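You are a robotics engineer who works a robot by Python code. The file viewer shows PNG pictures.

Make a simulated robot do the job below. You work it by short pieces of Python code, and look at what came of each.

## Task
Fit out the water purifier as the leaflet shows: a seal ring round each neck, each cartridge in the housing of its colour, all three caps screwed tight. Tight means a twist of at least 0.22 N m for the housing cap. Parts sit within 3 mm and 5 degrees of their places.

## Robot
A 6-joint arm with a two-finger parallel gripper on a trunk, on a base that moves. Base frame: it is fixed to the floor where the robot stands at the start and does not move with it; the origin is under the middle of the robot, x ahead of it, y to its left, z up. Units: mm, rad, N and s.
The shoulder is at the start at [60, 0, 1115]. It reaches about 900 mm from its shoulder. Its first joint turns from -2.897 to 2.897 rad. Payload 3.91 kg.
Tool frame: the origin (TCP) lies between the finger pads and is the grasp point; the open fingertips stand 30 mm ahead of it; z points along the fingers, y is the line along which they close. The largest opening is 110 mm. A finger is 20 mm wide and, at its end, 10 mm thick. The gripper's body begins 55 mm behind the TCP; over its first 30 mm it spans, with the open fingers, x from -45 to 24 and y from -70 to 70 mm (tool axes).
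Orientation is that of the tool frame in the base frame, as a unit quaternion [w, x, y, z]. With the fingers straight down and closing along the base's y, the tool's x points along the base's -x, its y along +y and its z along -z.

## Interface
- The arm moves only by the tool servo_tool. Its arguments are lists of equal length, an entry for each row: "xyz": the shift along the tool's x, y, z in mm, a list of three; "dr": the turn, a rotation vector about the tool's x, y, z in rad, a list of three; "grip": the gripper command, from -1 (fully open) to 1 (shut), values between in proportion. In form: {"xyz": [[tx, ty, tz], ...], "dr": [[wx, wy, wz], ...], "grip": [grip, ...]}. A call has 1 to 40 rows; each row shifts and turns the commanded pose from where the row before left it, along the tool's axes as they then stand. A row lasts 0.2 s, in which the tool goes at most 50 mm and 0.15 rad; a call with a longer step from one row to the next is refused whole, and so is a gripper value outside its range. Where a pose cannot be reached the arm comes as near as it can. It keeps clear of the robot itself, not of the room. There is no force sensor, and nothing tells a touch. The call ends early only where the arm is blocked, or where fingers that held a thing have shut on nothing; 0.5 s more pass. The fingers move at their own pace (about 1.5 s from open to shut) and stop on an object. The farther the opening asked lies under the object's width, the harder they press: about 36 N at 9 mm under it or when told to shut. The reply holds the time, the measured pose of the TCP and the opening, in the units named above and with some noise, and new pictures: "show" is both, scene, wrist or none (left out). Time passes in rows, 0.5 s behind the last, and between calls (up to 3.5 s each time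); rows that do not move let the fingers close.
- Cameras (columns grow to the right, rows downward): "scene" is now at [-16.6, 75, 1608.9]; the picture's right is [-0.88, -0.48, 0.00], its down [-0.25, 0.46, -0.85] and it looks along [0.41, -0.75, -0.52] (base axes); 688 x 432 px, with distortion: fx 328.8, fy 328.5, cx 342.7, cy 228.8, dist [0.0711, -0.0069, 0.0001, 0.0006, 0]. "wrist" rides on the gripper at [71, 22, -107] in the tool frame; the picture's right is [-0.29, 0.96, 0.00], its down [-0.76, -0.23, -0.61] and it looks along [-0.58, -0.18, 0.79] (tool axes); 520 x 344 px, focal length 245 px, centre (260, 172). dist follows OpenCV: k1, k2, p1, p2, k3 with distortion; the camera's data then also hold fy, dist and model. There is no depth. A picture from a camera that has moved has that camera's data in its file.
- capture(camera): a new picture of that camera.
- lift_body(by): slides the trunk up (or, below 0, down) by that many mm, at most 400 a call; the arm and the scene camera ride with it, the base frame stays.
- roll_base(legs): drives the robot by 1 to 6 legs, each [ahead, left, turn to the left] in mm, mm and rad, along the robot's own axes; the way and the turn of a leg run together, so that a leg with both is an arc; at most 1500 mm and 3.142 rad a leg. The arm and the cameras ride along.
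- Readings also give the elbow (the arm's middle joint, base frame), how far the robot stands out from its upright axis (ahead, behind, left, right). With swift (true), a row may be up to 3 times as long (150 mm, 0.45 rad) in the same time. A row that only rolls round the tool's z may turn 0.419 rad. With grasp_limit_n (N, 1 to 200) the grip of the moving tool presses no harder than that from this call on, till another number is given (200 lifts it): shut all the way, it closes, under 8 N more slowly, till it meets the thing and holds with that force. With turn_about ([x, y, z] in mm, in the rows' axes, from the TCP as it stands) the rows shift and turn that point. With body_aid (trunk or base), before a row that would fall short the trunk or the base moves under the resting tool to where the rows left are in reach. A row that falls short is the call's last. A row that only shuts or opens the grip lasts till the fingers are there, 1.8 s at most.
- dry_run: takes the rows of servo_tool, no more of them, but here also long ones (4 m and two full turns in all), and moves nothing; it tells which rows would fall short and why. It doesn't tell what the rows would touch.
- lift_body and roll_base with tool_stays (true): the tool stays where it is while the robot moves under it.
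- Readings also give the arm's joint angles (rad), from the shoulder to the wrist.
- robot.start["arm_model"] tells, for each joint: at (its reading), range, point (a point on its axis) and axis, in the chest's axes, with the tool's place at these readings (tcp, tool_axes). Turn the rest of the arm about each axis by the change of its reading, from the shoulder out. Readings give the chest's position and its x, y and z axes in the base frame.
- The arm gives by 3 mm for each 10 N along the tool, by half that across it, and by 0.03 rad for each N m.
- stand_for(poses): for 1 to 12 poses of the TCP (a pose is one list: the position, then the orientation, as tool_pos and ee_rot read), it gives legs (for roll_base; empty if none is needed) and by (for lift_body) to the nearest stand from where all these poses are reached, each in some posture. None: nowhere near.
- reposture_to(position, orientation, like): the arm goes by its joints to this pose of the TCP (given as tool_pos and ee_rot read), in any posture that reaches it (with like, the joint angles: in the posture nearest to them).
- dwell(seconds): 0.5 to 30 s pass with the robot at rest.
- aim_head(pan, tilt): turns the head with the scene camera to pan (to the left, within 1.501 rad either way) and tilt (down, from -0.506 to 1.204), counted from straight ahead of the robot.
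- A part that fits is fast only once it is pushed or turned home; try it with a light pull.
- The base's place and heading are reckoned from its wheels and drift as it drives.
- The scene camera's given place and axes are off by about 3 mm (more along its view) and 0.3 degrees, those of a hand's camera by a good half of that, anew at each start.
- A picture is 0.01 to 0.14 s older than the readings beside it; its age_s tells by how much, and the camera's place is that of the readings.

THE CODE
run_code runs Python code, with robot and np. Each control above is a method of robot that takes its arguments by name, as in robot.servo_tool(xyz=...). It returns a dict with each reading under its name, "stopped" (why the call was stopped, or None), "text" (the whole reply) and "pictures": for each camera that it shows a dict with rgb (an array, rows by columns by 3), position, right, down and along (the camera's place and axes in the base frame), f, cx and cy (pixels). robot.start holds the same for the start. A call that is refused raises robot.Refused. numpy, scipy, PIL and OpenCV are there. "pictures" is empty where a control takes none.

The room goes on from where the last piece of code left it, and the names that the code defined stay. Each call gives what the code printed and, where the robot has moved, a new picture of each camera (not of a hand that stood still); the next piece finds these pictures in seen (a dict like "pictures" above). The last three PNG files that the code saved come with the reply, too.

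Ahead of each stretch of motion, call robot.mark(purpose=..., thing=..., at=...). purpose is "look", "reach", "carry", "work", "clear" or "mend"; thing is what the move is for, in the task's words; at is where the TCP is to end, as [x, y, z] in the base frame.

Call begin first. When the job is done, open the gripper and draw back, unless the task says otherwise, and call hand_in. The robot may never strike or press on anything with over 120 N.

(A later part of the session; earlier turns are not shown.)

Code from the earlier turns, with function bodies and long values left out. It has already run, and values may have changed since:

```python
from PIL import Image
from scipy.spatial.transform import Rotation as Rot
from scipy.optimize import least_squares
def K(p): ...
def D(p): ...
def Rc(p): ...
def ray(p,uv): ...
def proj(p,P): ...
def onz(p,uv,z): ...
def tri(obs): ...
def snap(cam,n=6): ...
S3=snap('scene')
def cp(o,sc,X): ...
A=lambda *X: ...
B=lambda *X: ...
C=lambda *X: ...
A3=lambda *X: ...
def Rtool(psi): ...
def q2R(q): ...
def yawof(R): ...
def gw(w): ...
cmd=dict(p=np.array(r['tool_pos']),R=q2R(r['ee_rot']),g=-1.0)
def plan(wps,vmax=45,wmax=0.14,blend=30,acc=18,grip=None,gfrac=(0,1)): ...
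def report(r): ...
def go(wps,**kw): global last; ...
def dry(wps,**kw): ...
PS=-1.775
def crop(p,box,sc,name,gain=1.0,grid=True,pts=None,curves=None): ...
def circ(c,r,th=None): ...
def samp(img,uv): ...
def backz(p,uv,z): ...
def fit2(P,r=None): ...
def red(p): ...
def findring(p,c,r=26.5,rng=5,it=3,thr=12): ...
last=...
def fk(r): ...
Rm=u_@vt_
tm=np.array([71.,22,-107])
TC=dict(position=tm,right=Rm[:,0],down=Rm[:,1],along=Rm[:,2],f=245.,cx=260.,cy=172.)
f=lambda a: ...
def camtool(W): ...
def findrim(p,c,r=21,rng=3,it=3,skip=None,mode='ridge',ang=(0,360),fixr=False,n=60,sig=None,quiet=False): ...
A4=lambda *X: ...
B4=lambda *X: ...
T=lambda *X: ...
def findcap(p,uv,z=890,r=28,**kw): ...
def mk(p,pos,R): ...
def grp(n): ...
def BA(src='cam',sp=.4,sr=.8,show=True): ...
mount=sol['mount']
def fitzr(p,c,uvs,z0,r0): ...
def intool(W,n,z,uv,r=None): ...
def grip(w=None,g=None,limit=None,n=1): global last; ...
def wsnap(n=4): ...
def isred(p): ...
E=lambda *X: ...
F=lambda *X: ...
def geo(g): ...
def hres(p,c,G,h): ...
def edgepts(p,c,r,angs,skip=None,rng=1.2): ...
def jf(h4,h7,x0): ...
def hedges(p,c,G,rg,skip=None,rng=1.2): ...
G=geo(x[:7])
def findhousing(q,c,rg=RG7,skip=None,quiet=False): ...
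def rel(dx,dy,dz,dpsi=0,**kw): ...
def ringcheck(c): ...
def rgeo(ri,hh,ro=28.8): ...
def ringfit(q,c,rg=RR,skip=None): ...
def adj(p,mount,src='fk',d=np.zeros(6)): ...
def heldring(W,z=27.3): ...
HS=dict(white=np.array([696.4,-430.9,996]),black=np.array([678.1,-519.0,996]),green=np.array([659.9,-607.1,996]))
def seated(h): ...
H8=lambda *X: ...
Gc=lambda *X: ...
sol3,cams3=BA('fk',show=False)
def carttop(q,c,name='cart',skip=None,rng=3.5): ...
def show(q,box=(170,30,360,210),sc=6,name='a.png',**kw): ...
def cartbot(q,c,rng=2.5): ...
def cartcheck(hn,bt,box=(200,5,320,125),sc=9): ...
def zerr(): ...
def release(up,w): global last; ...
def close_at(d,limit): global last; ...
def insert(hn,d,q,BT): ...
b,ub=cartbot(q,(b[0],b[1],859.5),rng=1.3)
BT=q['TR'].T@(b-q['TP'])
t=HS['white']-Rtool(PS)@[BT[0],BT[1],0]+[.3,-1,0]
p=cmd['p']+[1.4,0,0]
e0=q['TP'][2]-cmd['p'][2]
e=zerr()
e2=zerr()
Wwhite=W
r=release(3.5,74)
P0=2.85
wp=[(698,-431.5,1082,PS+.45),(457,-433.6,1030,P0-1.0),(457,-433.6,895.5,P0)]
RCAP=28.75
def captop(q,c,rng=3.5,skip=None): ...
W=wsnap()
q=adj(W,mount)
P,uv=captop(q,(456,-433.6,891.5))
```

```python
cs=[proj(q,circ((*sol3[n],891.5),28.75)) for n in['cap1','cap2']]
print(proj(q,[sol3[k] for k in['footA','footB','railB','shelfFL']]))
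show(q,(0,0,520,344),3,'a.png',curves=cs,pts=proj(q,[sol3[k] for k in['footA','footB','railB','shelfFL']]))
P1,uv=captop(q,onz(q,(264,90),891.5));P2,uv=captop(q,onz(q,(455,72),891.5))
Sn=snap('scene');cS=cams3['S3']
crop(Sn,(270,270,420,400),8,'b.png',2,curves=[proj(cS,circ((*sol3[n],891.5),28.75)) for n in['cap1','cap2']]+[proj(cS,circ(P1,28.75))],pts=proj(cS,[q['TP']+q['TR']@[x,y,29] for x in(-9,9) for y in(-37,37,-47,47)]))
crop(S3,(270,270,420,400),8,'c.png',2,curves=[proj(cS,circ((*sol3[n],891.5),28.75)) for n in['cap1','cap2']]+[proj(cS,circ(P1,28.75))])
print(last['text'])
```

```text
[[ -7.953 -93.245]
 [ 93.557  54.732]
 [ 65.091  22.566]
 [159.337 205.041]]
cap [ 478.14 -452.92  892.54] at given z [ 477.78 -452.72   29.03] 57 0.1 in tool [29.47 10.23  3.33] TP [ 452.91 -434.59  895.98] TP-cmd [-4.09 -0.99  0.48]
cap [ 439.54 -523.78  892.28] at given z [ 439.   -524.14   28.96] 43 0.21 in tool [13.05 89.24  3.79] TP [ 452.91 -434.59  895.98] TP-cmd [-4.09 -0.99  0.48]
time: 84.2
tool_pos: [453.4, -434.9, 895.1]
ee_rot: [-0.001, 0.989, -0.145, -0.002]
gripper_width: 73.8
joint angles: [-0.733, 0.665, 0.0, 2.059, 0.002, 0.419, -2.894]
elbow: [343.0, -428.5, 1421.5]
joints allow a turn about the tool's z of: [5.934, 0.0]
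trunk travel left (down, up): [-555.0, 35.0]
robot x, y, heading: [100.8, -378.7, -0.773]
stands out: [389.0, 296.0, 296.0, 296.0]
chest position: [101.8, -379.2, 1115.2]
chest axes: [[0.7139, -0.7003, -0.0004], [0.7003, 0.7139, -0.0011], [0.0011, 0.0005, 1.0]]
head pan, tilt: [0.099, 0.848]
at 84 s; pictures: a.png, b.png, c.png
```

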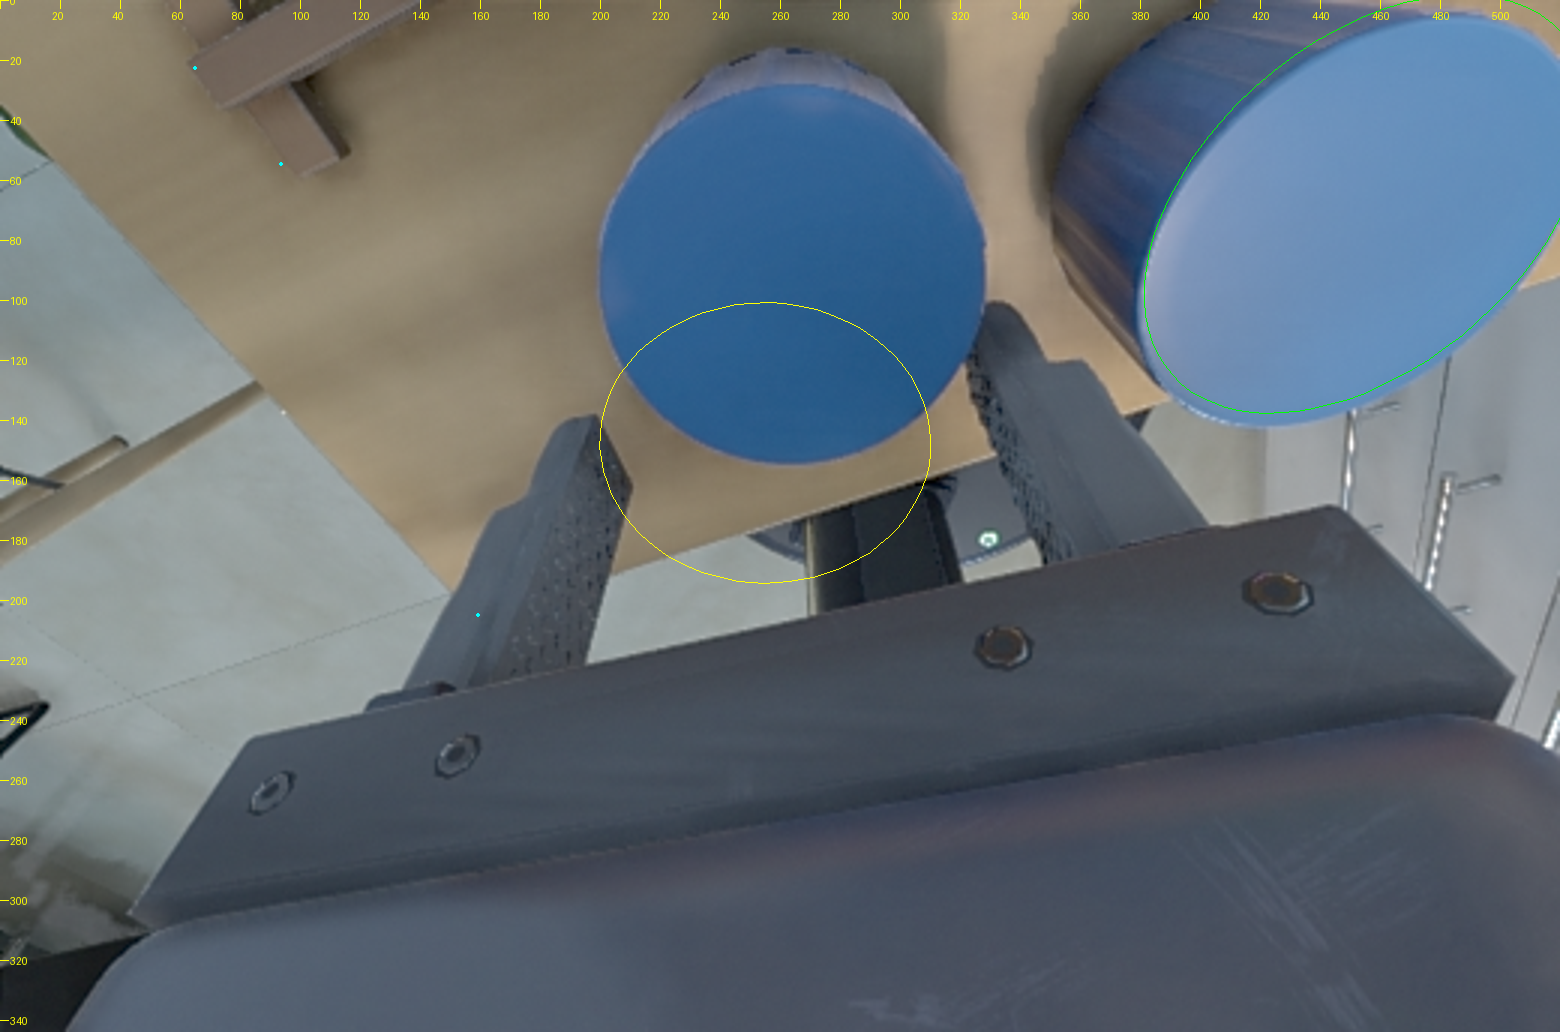

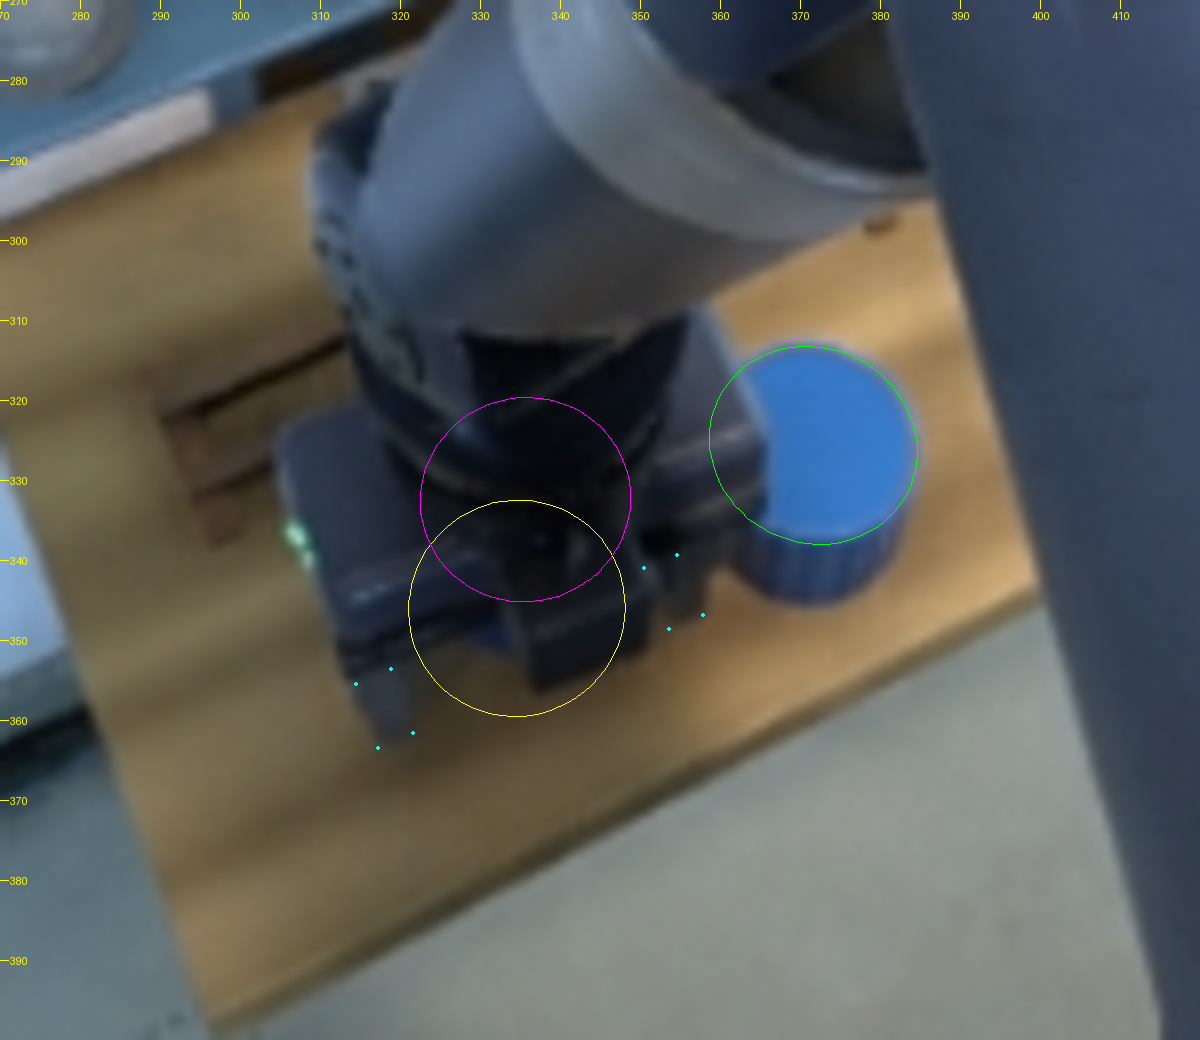

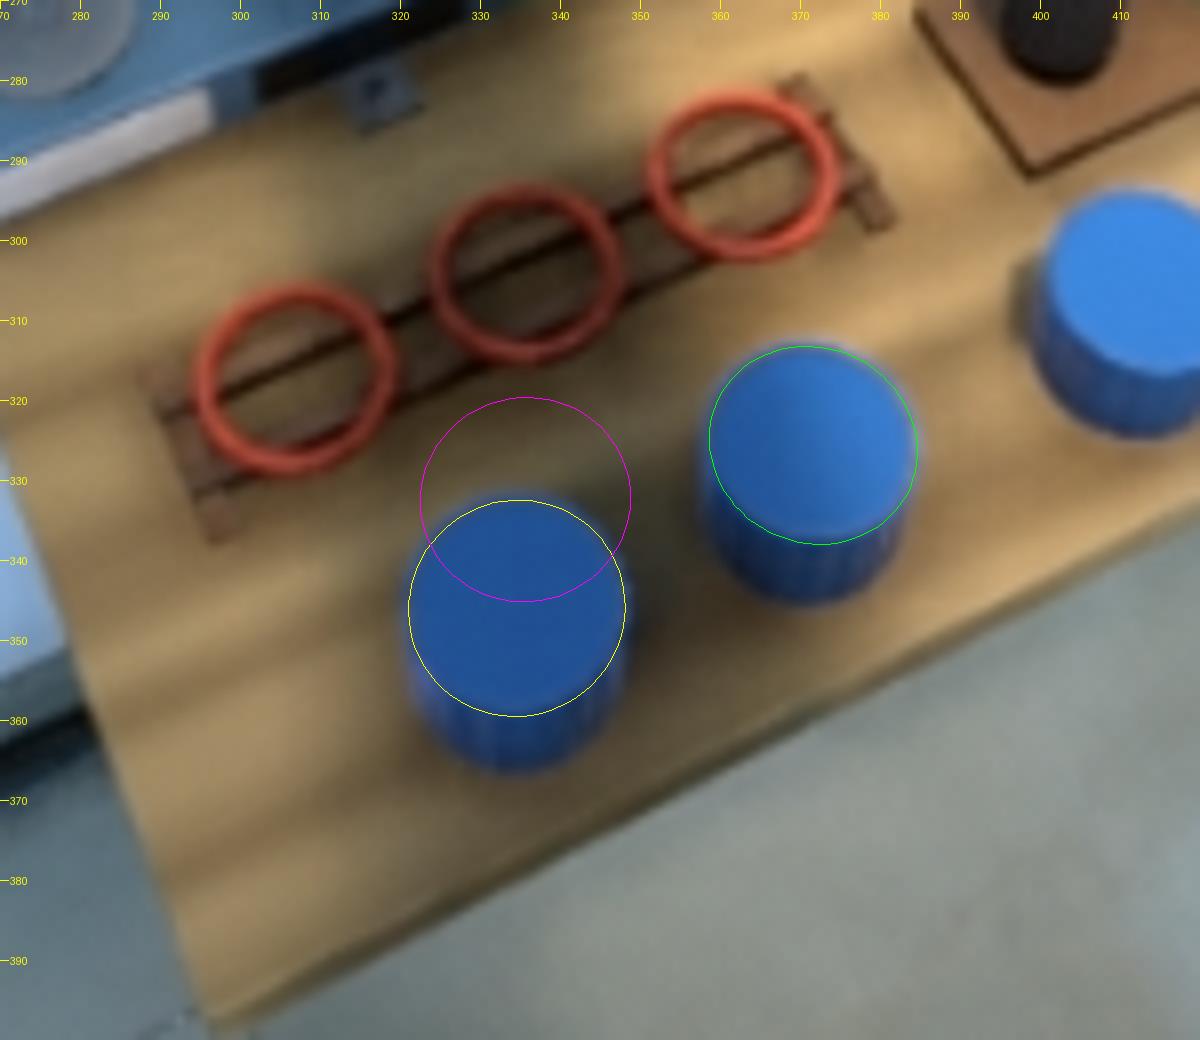

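```python
tc=mk(TC,tm+mount[:3],Rot.from_rotvec(mount[3:]/1000).as_matrix()@Rm)
for uv_ in [(319.7,104),(335.5,101),(339.5,104),(349,120.7),(360.5,120),(380,148),(399,176)]:
    o,d=ray(tc,uv_);X=o+d*(9.3-o[0])/d[0];print(uv_,'thick',(X[1]-36.9).round(1),'z',X[2].round(1))
cmd_save=dict(cmd)
cmd.update(p=np.array([698.1,-431.5,1034.6]),psi=PS,R=Rtool(PS))
print(plan(wp,blend=[26,70],wmax=.147)[1][-14:])
cmd.update(cmd_save)
print('cap bottom',fitzr(q,P2[:2],[T(1052,205),T(1075,125),T(1130,55),T(1060,260),T(1195,10)],846,29))
```

```text
(319.7, 104) thick 0.5 z 28.9
(335.5, 101) thick 8.8 z 27.1
(339.5, 104) thick 9.7 z 22.1
(349, 120.7) thick 8.9 z 2.3
(360.5, 120) thick 13.5 z 0.2
(380, 148) thick 13.0 z -24.0
(399, 176) thick 12.4 z -41.1
[[ 511.938 -433.121 1041.126    1.132]
 [ 501.862 -433.209 1037.22     1.277]
 [ 492.415 -433.291 1032.334    1.423]
 [ 483.715 -433.367 1026.287    1.569]
 [ 475.88  -433.435 1018.893    1.714]
 [ 469.054 -433.495 1009.93     1.86 ]
 [ 463.447 -433.544  999.067    2.005]
 [ 459.364 -433.579  985.836    2.151]
 [ 457.206 -433.598  969.607    2.297]
 [ 457.    -433.6    950.342    2.442]
 [ 457.    -433.6    930.755    2.588]
 [ 457.    -433.6    911.169    2.734]
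 [ 457.    -433.6    899.417    2.821]
 [ 457.    -433.6    895.5      2.85 ]]
cap bottom (array([848.025,  28.962]), array([-0.1,  0. , -0. , -0.2,  0.3]))
at 84 s; pictures: none, as the robot has not moved
```

```python
robot.mark(purpose="mend",thing="first housing cap, shifted on the shelf",at=[478,-453,896])
p=cmd['p'].copy()
go([(p[0]+7,p[1]-8.5,p[2]+.5,P0),(p[0]+23.7,p[1]-17.8,p[2]+1,P0)],blend=5,vmax=14,acc=9)
W=wsnap();q=adj(W,mount);P,uv=captop(q,P1)
show(q,(150,50,380,230),6,pts=uv)
```

```text
t 85.2 stop None pos [478.7, -452.7, 897.4] err [-2.  -1.3  0.9] roterr [ 0.001  0.004 -0.004] w 73.8 q [-0.681, 0.689, 0.0, 1.977, 0.002, 0.478, -2.944] chest [101.9, -379.2, 1115.2]
cap [ 478.09 -452.98  892.66] at given z [ 478.03 -452.94   28.78] 47 0.29 in tool [ 0.87 -0.29  5.24] TP [ 477.19 -453.01  897.9 ] TP-cmd [-3.51 -1.61  1.4 ]
at 85 s; pictures: scene, wrist, a.png
```

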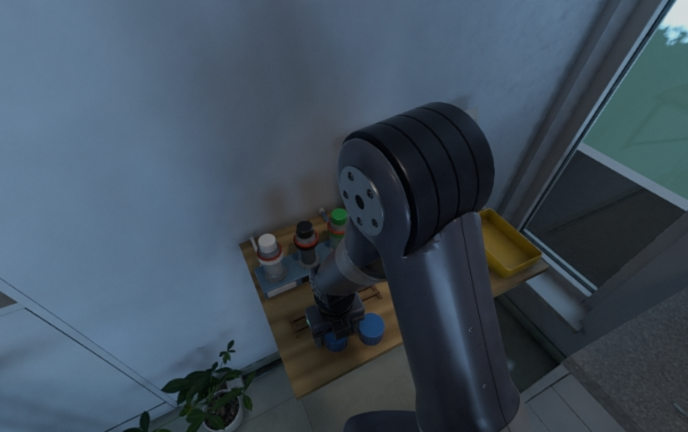

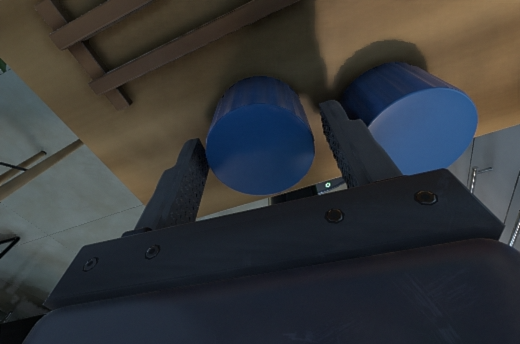

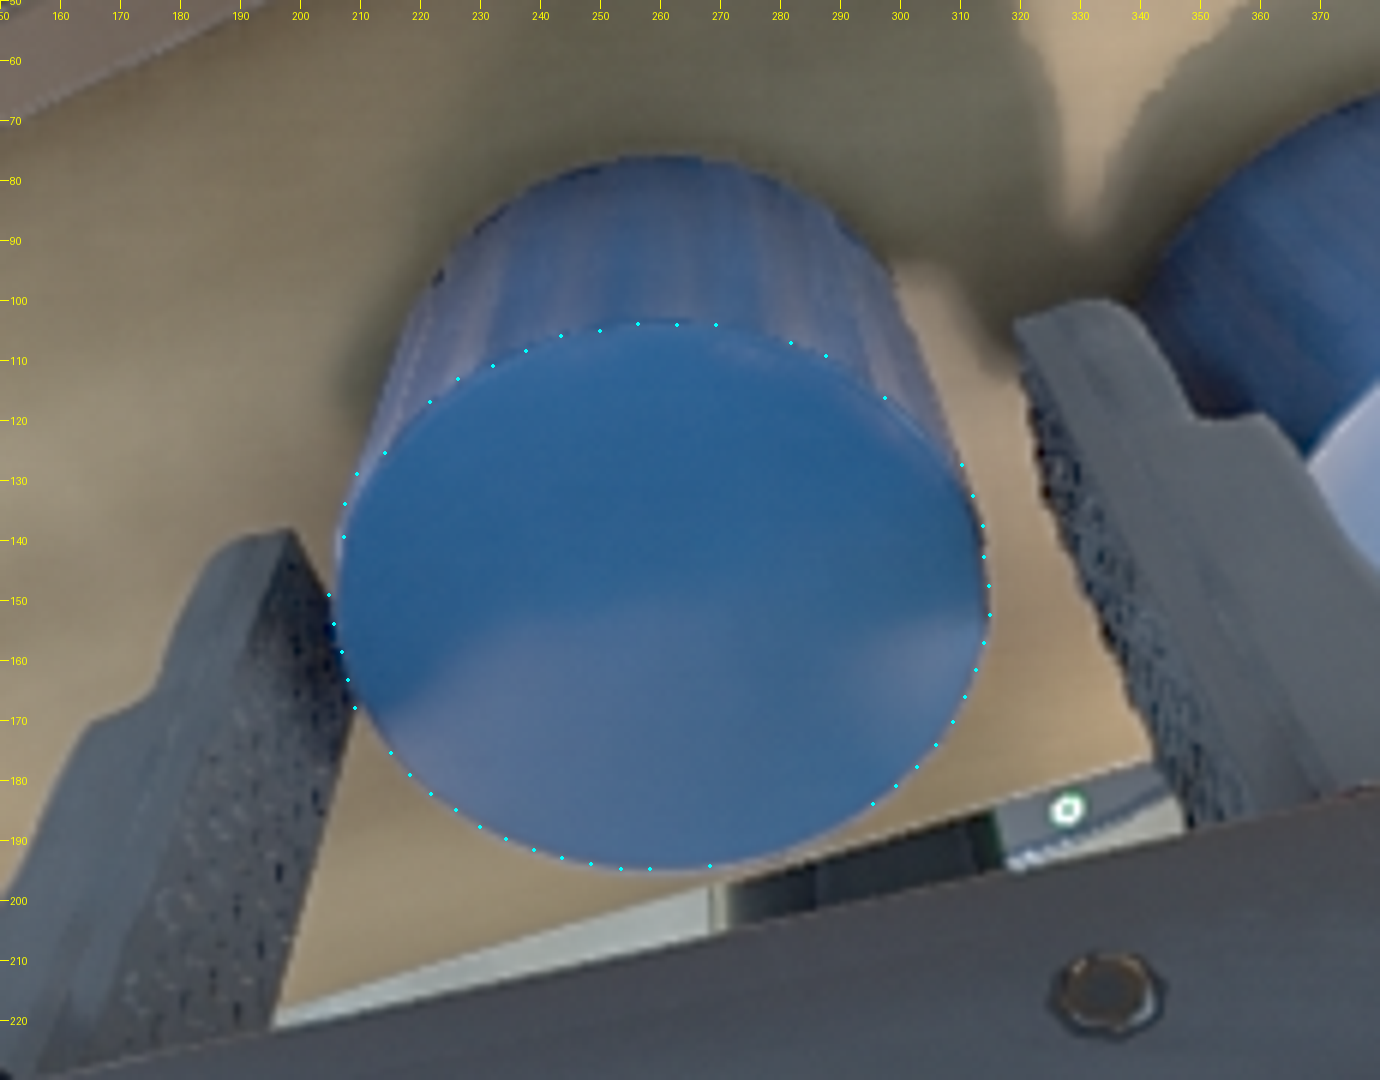

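```python
robot.mark(purpose="reach",thing="first housing cap",at=[478,-453,896])
r=close_at([1.4,-.2,-.8],20)
assert 53<r['gripper_width']<61
W=wsnap();q=adj(W,mount);P,uv=captop(q,P,rng=2);CT=q['TR'].T@(P-q['TP'])
robot.mark(purpose="carry",thing="first housing cap onto the white housing",at=[696,-431,1032])
p=cmd['p'].copy()
go([(p[0],p[1],1100,P0),(699.3,-429.8,1098,P0),(699.3,-429.8,1074,P0)],blend=[95,16])
RGk=dict(b=(-80,80),f=(-70,70),h=(-70,70))
def capcheck(hn,rg=RGk,box=(170,20,350,205)):
    W=wsnap();q=adj(W,mount);P,uv=captop(q,q['TP']+q['TR']@CT,rng=2);b=P+q['TR']@[0,0,44.5]
    h,un=findhousing(q,HS[hn],rg=rg)
    # keep the known height
    o=q['position'];h=o+(h-o)*(HS[hn][2]-50-o[2])/(h[2]-50-o[2]);h[2]=HS[hn][2]
    print('h',h.round(2),'h-b',(h-b).round(2),'map-b',(HS[hn]-b).round(2))
    az=np.arctan2(*(q['position'][:2]-h[:2])[::-1]);th=az+np.linspace(-1.4,1.4,40)
    show(q,box,6,'a.png',pts=np.vstack([uv,un]),curves=[proj(q,circ(b,RCAP,th))]);return h-b,q
d,q=capcheck('white');crop(snap('scene'),(200,150,380,310),7,'b.png',1.7)
```

```text
t 86.7 stop None pos [480.0, -451.5, 896.1] err [-2.1  0.1  0.4] roterr [-0.002  0.    -0.002] w 57.0 q [-0.684, 0.693, 0.0, 1.976, -0.002, 0.473, -2.937] chest [101.9, -379.2, 1115.2]
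cap [ 477.77 -451.98  892.54] at given z [ 477.83 -452.02   28.72] 47 0.4 in tool [-0.27 -0.41  4.12] TP [ 477.91 -452.44  896.67] TP-cmd [-4.19 -0.84  0.97]
t 89.6 stop None pos [697.0, -432.2, 1072.6] err [-2.3 -2.4 -1.4] roterr [-0.002  0.    -0.002] w 57.0 q [-0.756, 0.782, 0.0, 1.054, 0.0, 1.306, -2.868] chest [102.3, -379.1, 1115.2]
cap [ 695.41 -431.78 1068.11] at given z [ 695.51 -431.84   28.7 ] 47 0.23 in tool [-0.31 -0.46  4.3 ] TP [ 695.59 -432.31 1072.41] TP-cmd [-3.71 -2.51 -1.59]
housing [ 693.93 -427.75  996.07] n 42 rms 0.53 in tool [-2.72 -3.88 76.35]
h [ 693.91 -427.73  996.  ] h-b [ -1.4    4.01 -27.61] map-b [  1.09   0.84 -27.61]
at 90 s; pictures: scene, wrist, a.png, b.png
```

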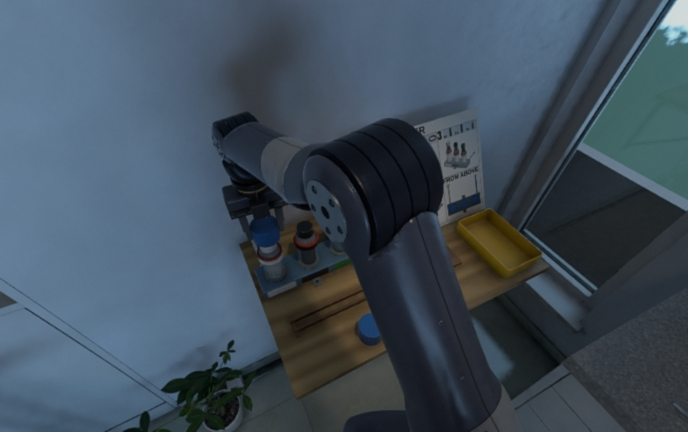

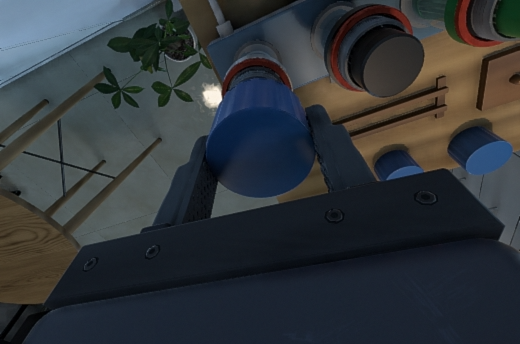

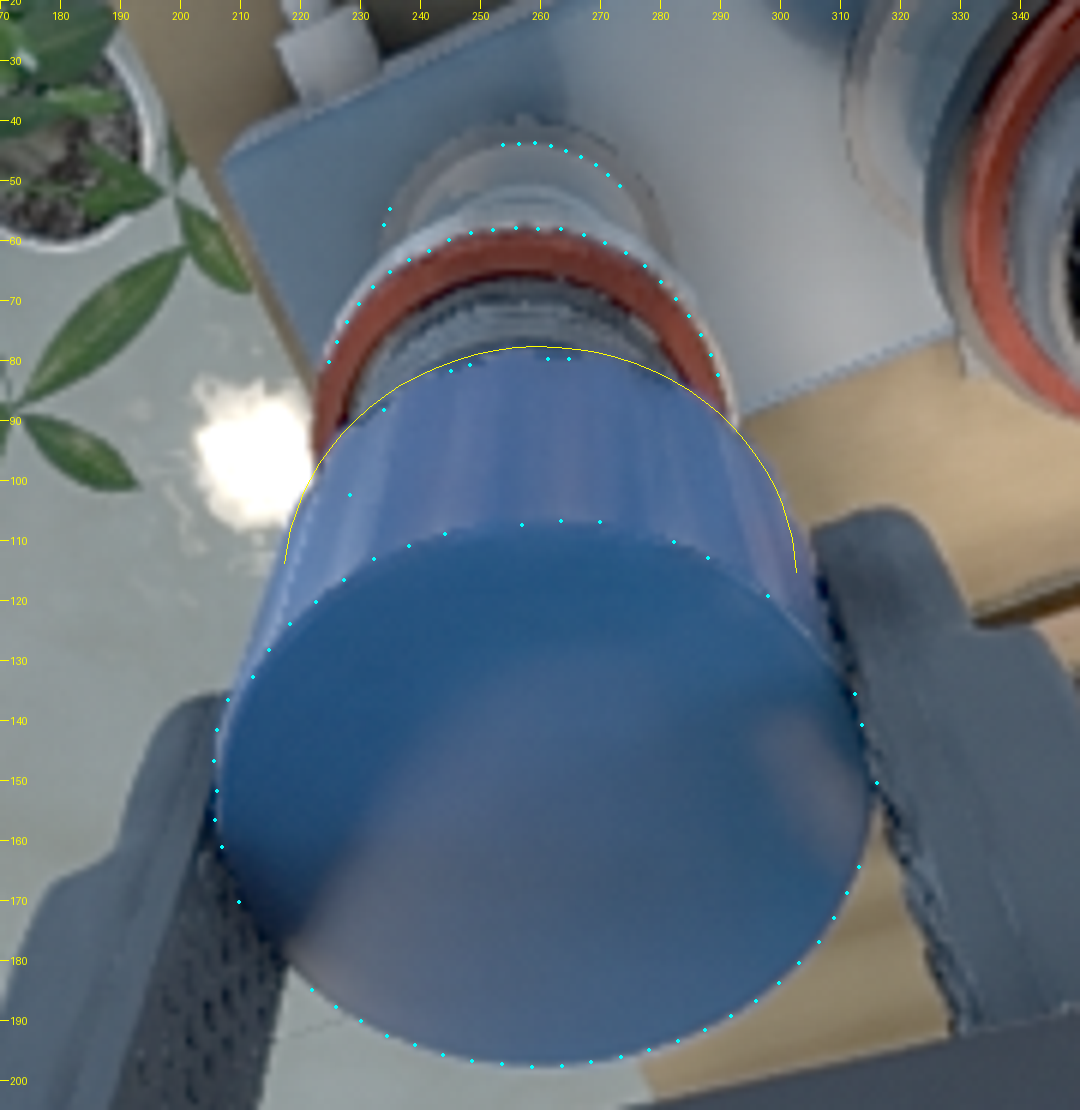

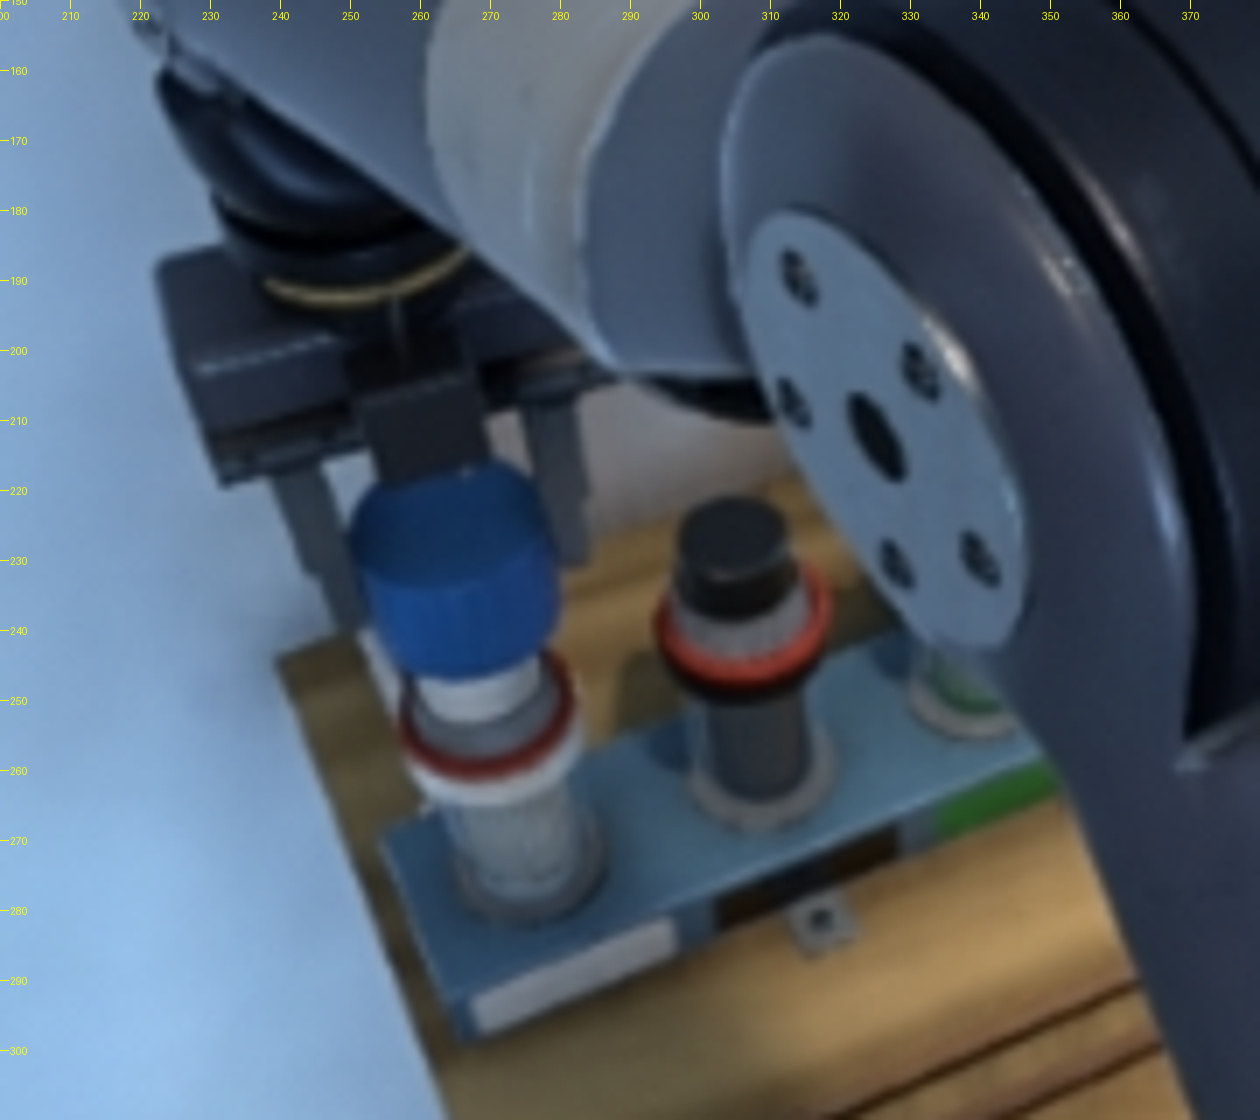

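```python
ROFF=dict(white=np.array([.9,-.2,-19.8]),black=np.array([-.3,-1.4,-19.8]),green=np.array([.3,.8,-19.8]))
def ringxy(q,c,span=75):
    c=np.array(c,float);img=red(q)
    for it in range(4):
        az=np.arctan2(*(q['position'][:2]-c[:2])[::-1]);out=[];ds=np.linspace(-7,7,57)
        for t in az+np.radians(np.arange(-span,span+1,5)):
            uv=proj(q,c+np.c_[(26.88+ds)*np.cos(t),(26.88+ds)*np.sin(t),0*ds]);v=samp(img,uv)
            if v.max()<12:continue
            w=np.clip(v-.1*v.max(),0,.35*v.max());out.append((uv*w[:,None]).sum(0)/w.sum())
        Pp=backz(q,out,c[2]);o=least_squares(lambda a:np.hypot(*(Pp[:,:2]-a).T)-26.88,c[:2],loss='soft_l1',f_scale=.3);c[:2]=o.x
    return c,np.array(out)
qq=adj(Wwhite,mount);print('ref',ringxy(qq,HS['white']+ROFF['white'],65)[0]-findhousing(qq,HS['white'],rg=dict(a=(-60,60),b=(-70,70),f=(-60,60),h=(-70,70)))[0])
def capcheck(hn,box=(170,20,350,205),span=65):
    W=wsnap();q=adj(W,mount);P,uv=captop(q,q['TP']+q['TR']@CT,rng=2);b=q['TP']+q['TR']@(CT+[0,0,44.5])
    c,ur=ringxy(q,HS[hn]+ROFF[hn],span);h=c-ROFF[hn];h1=h.copy()
    for i in range(3):
        e=hedges(q,h,G,dict(f=(-60,60),h=(-75,75)),rng=1.3)
        o=least_squares(lambda x:hres(q,np.r_[x,h[2]],G,e),h[:2],loss='soft_l1',f_scale=.3);h[:2]=o.x
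    print('by ring',h1.round(2),'by edges',h.round(2),len(o.fun),o.fun.std().round(2),'h-b',((h+h1)/2-b).round(2),'map-b',(HS[hn]-b).round(2))
    az=np.arctan2(*(q['position'][:2]-h[:2])[::-1]);th=az+np.linspace(-1.4,1.4,40)
    show(q,box,6,'a.png',pts=np.vstack([uv,ur,*e.values()]),curves=[proj(q,circ(b,RCAP,th))]);return (h+h1)/2-b,q
d,q=capcheck('white')
```

```text
housing [ 696.33 -431.76  996.97] n 80 rms 0.27 in tool [ 0.57  0.64 36.46]
ref [  0.326  -0.71  -20.771]
cap [ 695.4 -431.8 1068.1] at given z [ 695.51 -431.87   28.7 ] 46 0.2 in tool [-0.32 -0.44  4.31] TP [ 695.59 -432.31 1072.41] TP-cmd [-3.71 -2.51 -1.59]
by ring [ 695.19 -429.3   996.  ] by edges [ 696.04 -429.99  996.  ] 37 0.36 h-b [  0.27   2.15 -27.79] map-b [  1.06   0.9  -27.79]
at 90 s; pictures: a.png
```

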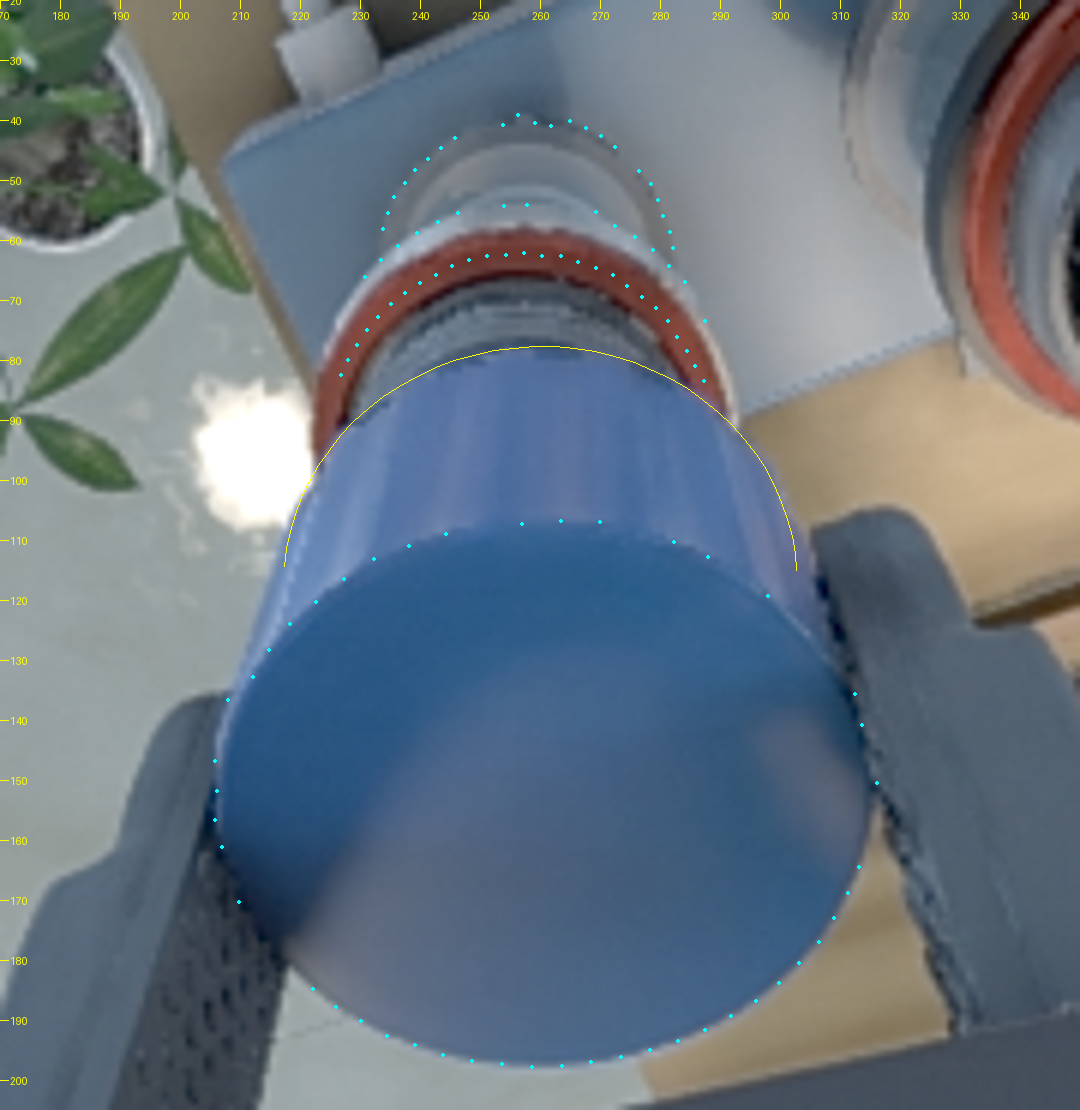

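```python
ROFF['white']=np.array([.6,0,-20.3])
rel(.4,1.5,-25,vmax=10,acc=6)
d,q=capcheck('white')
```

```text
t 90.8 stop None pos [698.2, -429.3, 1046.8] err [-1.5 -1.  -2.2] roterr [-0.002  0.    -0.002] w 57.0 q [-0.759, 0.812, 0.0, 1.079, 0.0, 1.25, -2.864] chest [102.4, -379.1, 1115.2]
cap [ 697.07 -430.18 1043.6 ] at given z [ 697.24 -430.29   28.67] 46 0.25 in tool [-0.34 -0.44  4.41] TP [ 697.27 -430.69 1048.01] TP-cmd [-2.43 -2.39 -0.99]
by ring [ 695.68 -430.2   996.  ] by edges [ 696.02 -430.79  996.  ] 40 0.33 h-b [-1.25 -0.21 -3.39] map-b [-0.7  -0.61 -3.39]
at 91 s; pictures: scene, wrist, a.png
```

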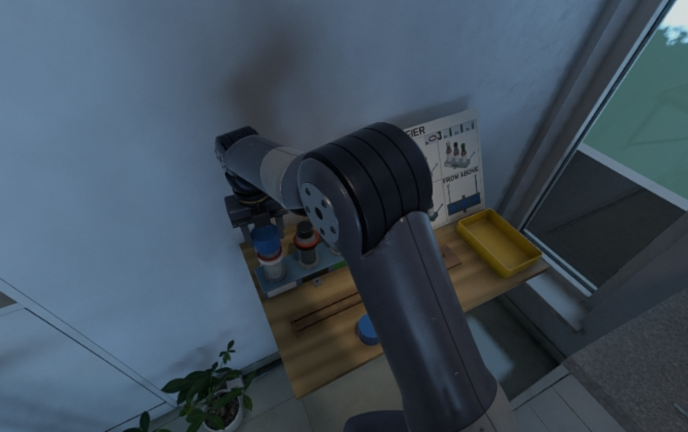

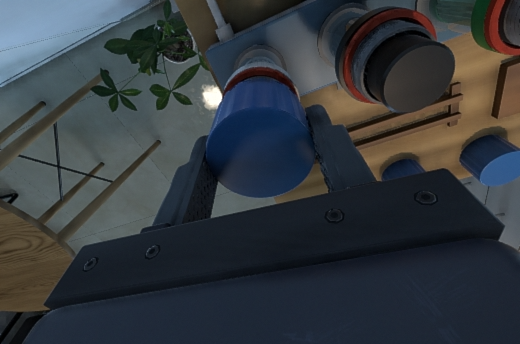

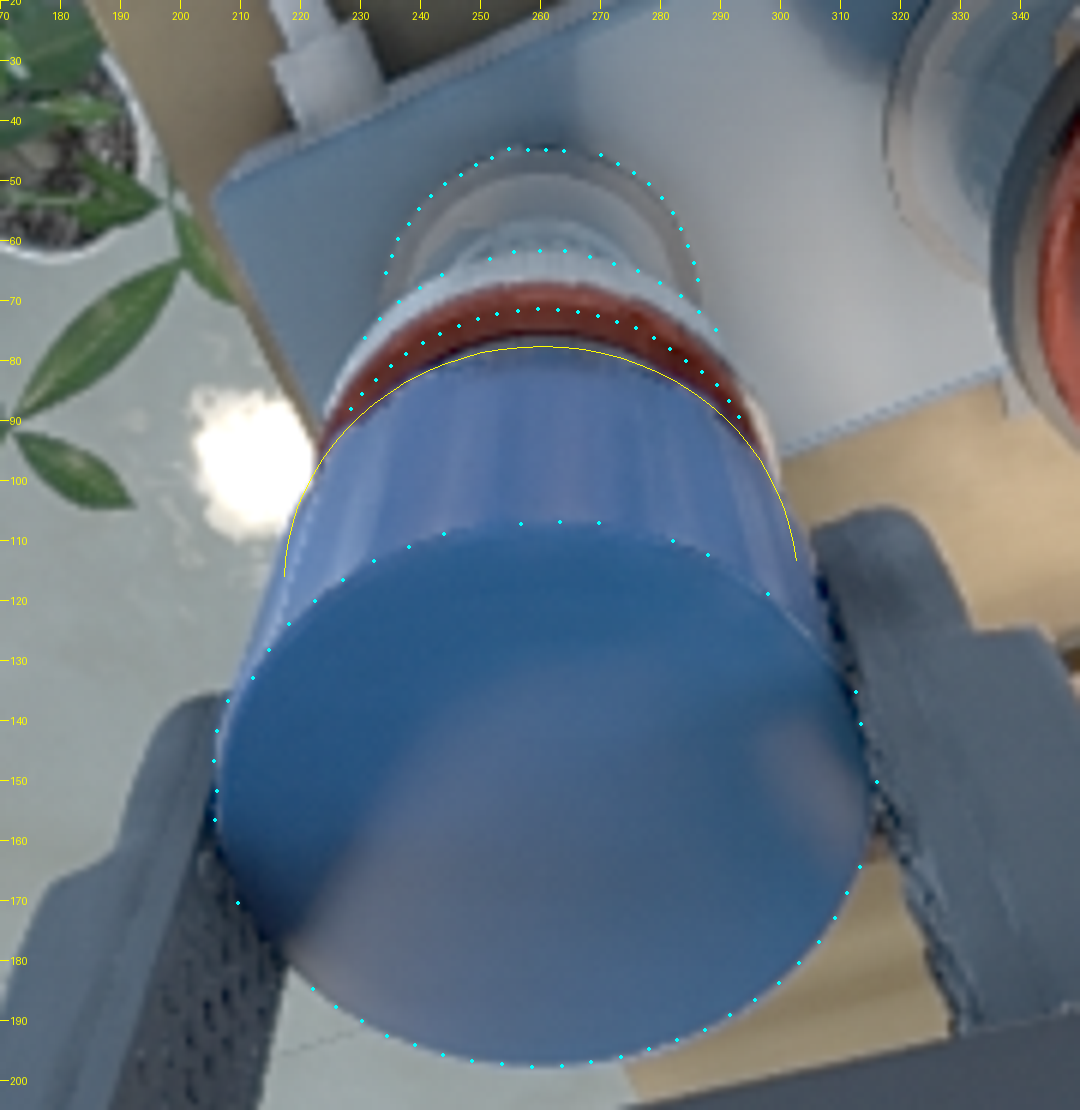

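```python
e0=zerr()
for dx,dz in [(-.8,-9),(0,-5),(0,-4),(0,-3)]:
    rel(dx,0,dz,vmax=4,acc=4)
    e=zerr();print('cap bottom',fk(last)[0][2]-CT[2]-44.5)
    if e-e0>2.2:break
d,q=capcheck('white');crop(snap('scene'),(220,170,340,290),9,'b.png',1.7)
```

```text
fk [ 697.27 -430.69 1048.01] fk-cmd [-2.43 -2.39 -0.99]
t 91.9 stop None pos [698.8, -429.8, 1038.5] err [-0.1 -1.5 -1.5] roterr [-0.002  0.    -0.002] w 57.0 q [-0.761, 0.82, 0.0, 1.094, 0.0, 1.225, -2.864] chest [102.3, -379.1, 1115.2]
   fk [ 696.6  -429.58 1038.98] fk-cmd [-2.3  -1.28 -1.02]
cap bottom 990.3539658750938
t 92.6 stop None pos [698.0, -429.7, 1035.9] err [-0.9 -1.4  0.9] roterr [-0.002  0.    -0.002] w 57.0 q [-0.761, 0.824, 0.0, 1.094, -0.002, 1.222, -2.862] chest [102.0, -379.5, 1115.4]
   fk [ 696.56 -430.47 1037.12] fk-cmd [-2.34 -2.17  2.12]
cap bottom 988.4969426076782
cap [ 696.6  -430.09 1032.81] at given z [ 696.7  -430.16   28.7 ] 50 0.22 in tool [-0.08 -0.38  4.31] TP [ 696.56 -430.47 1037.12] TP-cmd [-2.34 -2.17  2.12]
by ring [ 696.47 -430.48  996.  ] by edges [ 696.14 -430.45  996.  ] 42 0.34 h-b [-0.11 -0.43  7.5 ] map-b [-0.01 -0.86  7.5 ]
at 93 s; pictures: scene, wrist, a.png, b.png
```

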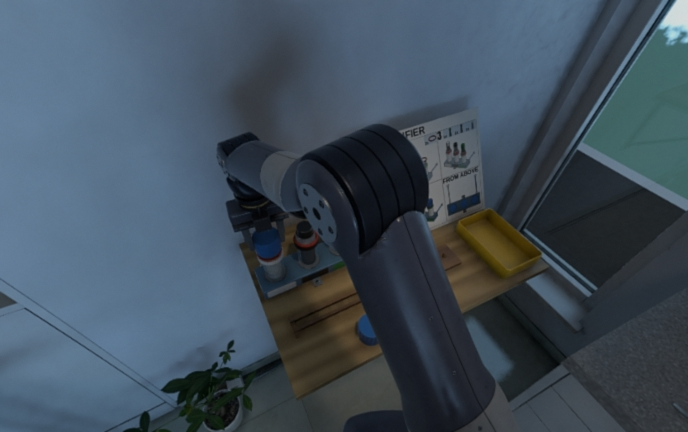

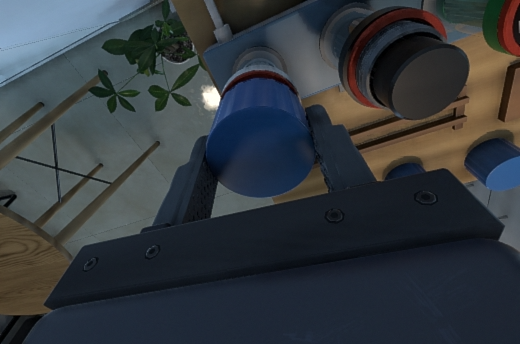

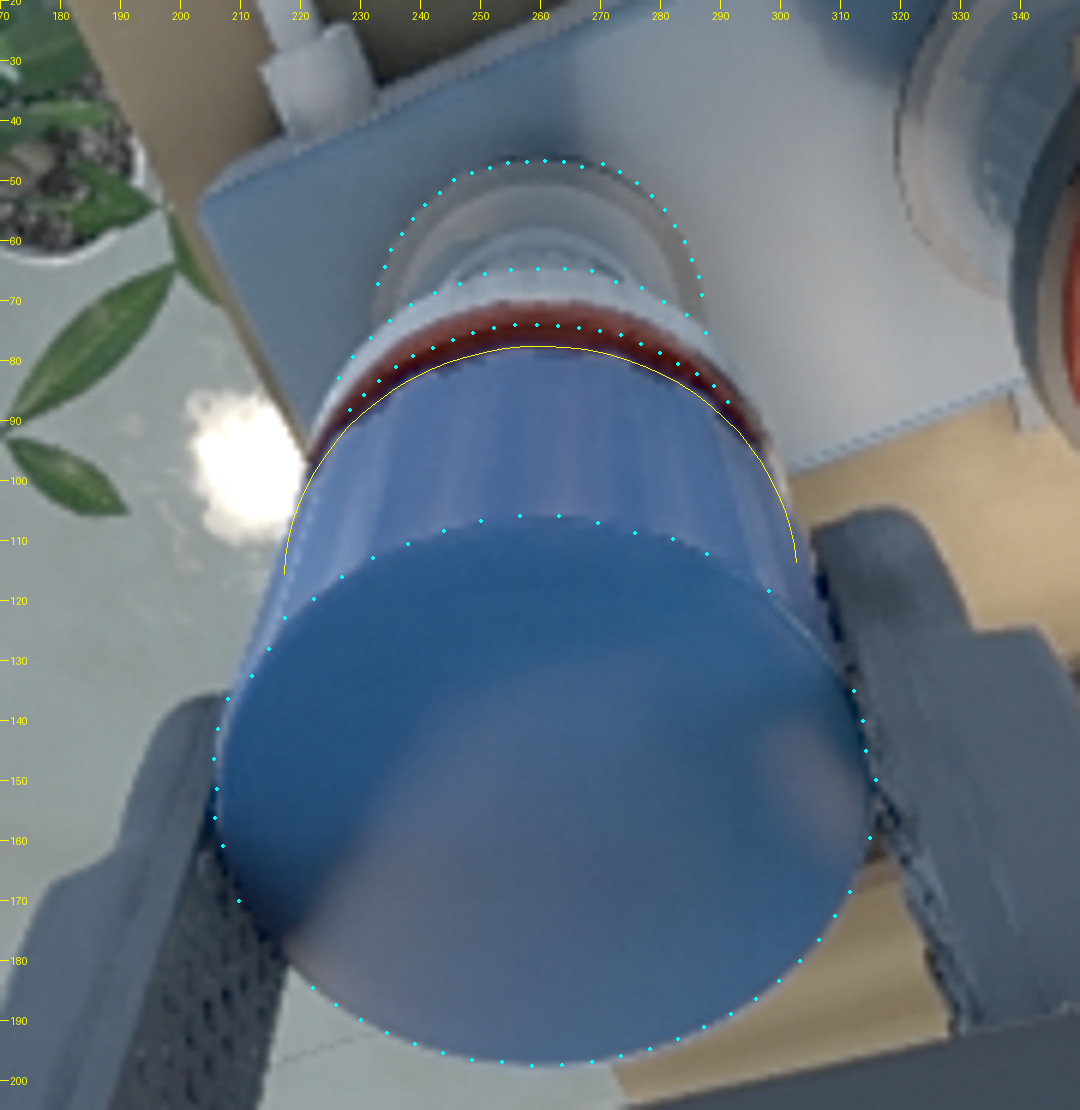

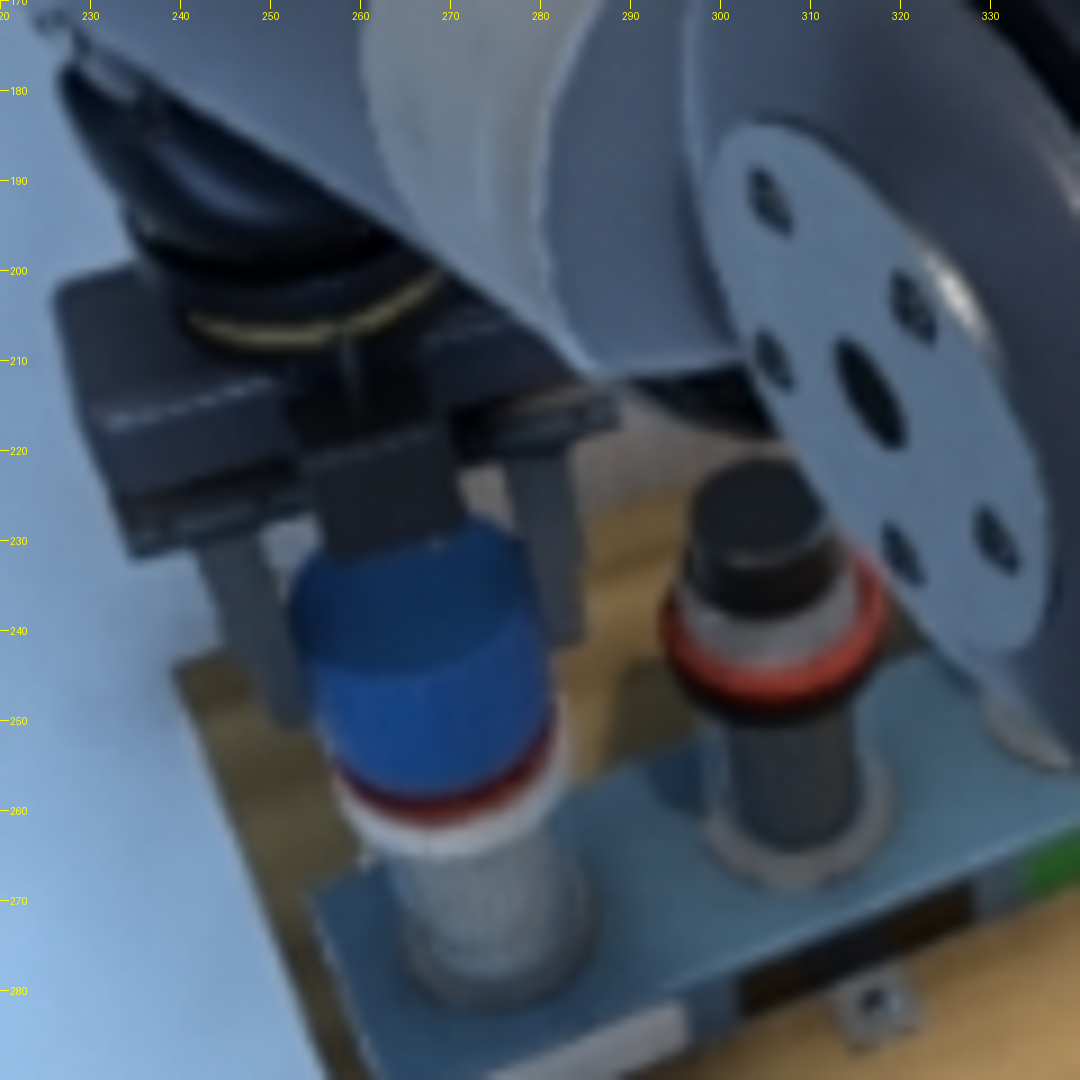

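```python
strips=[]
def strip(q):
    th=np.radians(np.arange(-50,85,.25));zs=np.arange(8,40,1.)
    Pp=np.array([[CT[0]+RCAP*np.cos(t),CT[1]+RCAP*np.sin(t),CT[2]+z] for z in zs for t in th])
    uv=proj(tc,Pp);return np.stack([samp(q['rgb'][...,i],uv).reshape(len(zs),len(th)) for i in range(3)],2)
def showstrips(n=12):
    out=[]
    for s_ in strips[-n:]:
        a=s_-s_.mean((0,1));a=np.clip(128+a/a.std()*45,0,255);out+=[a,np.zeros((3,)+a.shape[1:])]
    im=Image.fromarray(np.vstack(out).astype(np.uint8));im.resize((im.width*2,im.height*2)).save('c.png')
def wrap(a): return (a+np.pi)%(2*np.pi)-np.pi
def turn(steps):
    """steps: list of (clockwise angle, down mm)"""
    global last
    r=robot.servo_tool(xyz=[[0,0,float(z)] for a,z in steps],dr=[[0,0,float(a)] for a,z in steps],grip=[cmd['g']]*len(steps));last=r
    cmd['psi']-=sum(a for a,z in steps);cmd['R']=Rtool(cmd['psi']);cmd['p']=cmd['p']-[0,0,sum(z for a,z in steps)]
    return state()
def state():
    r=last;f_,R_=fk(r);lag=wrap(yawof(q2R(r['ee_rot']))-cmd['psi']);lag2=wrap(yawof(R_)-cmd['psi'])
    print('t',r['time'],r['stopped'],'psi %.2f'%cmd['psi'],'lag %.4f %.4f'%(lag,lag2),'fk',f_.round(1),'fk-cmd',(f_-cmd['p']).round(1),'tilt',R_[:2,2].round(3),'w',r['gripper_width'],'q6',r['joint angles'][-1],'capbot %.1f'%(f_[2]-CT[2]-44.5))
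    W=wsnap();strips.append(strip(W));return (lag+lag2)/2,f_[2]-cmd['p'][2],f_[2]-CT[2]-44.5
state()
robot.mark(purpose="work",thing="first housing cap, screw tight",at=[696.5,-430.5,1028])
turn([(.15,0),(.3,0),(.3,0),(.3,0),(.3,0),(.14,1)])
d,q=capcheck('white');showstrips()
```

```text
t 92.6 None psi 2.85 lag -0.0015 -0.0023 fk [ 696.6 -430.5 1037.1] fk-cmd [-2.3 -2.2  2.1] tilt [ 0.001 -0.002] w 57.0 q6 -2.862 capbot 988.5
t 94.2 None psi 1.36 lag -0.0018 -0.0008 fk [ 697.  -429.6 1035.6] fk-cmd [-1.9 -1.3  1.6] tilt [-0.001 -0.   ] w 57.0 q6 -1.374 capbot 987.0
cap [ 697.28 -429.4  1031.23] at given z [ 697.21 -429.53   28.69] 43 0.19 in tool [-0.22 -0.28  4.34] TP [ 696.96 -429.55 1035.58] TP-cmd [-1.94 -1.25  1.58]
by ring [ 696.91 -430.02  996.  ] by edges [ 697.05 -429.5   996.  ] 42 0.35 h-b [-0.4  -0.31  9.05] map-b [-0.99 -1.45  9.05]
at 94 s; pictures: scene, wrist, a.png, c.png
```

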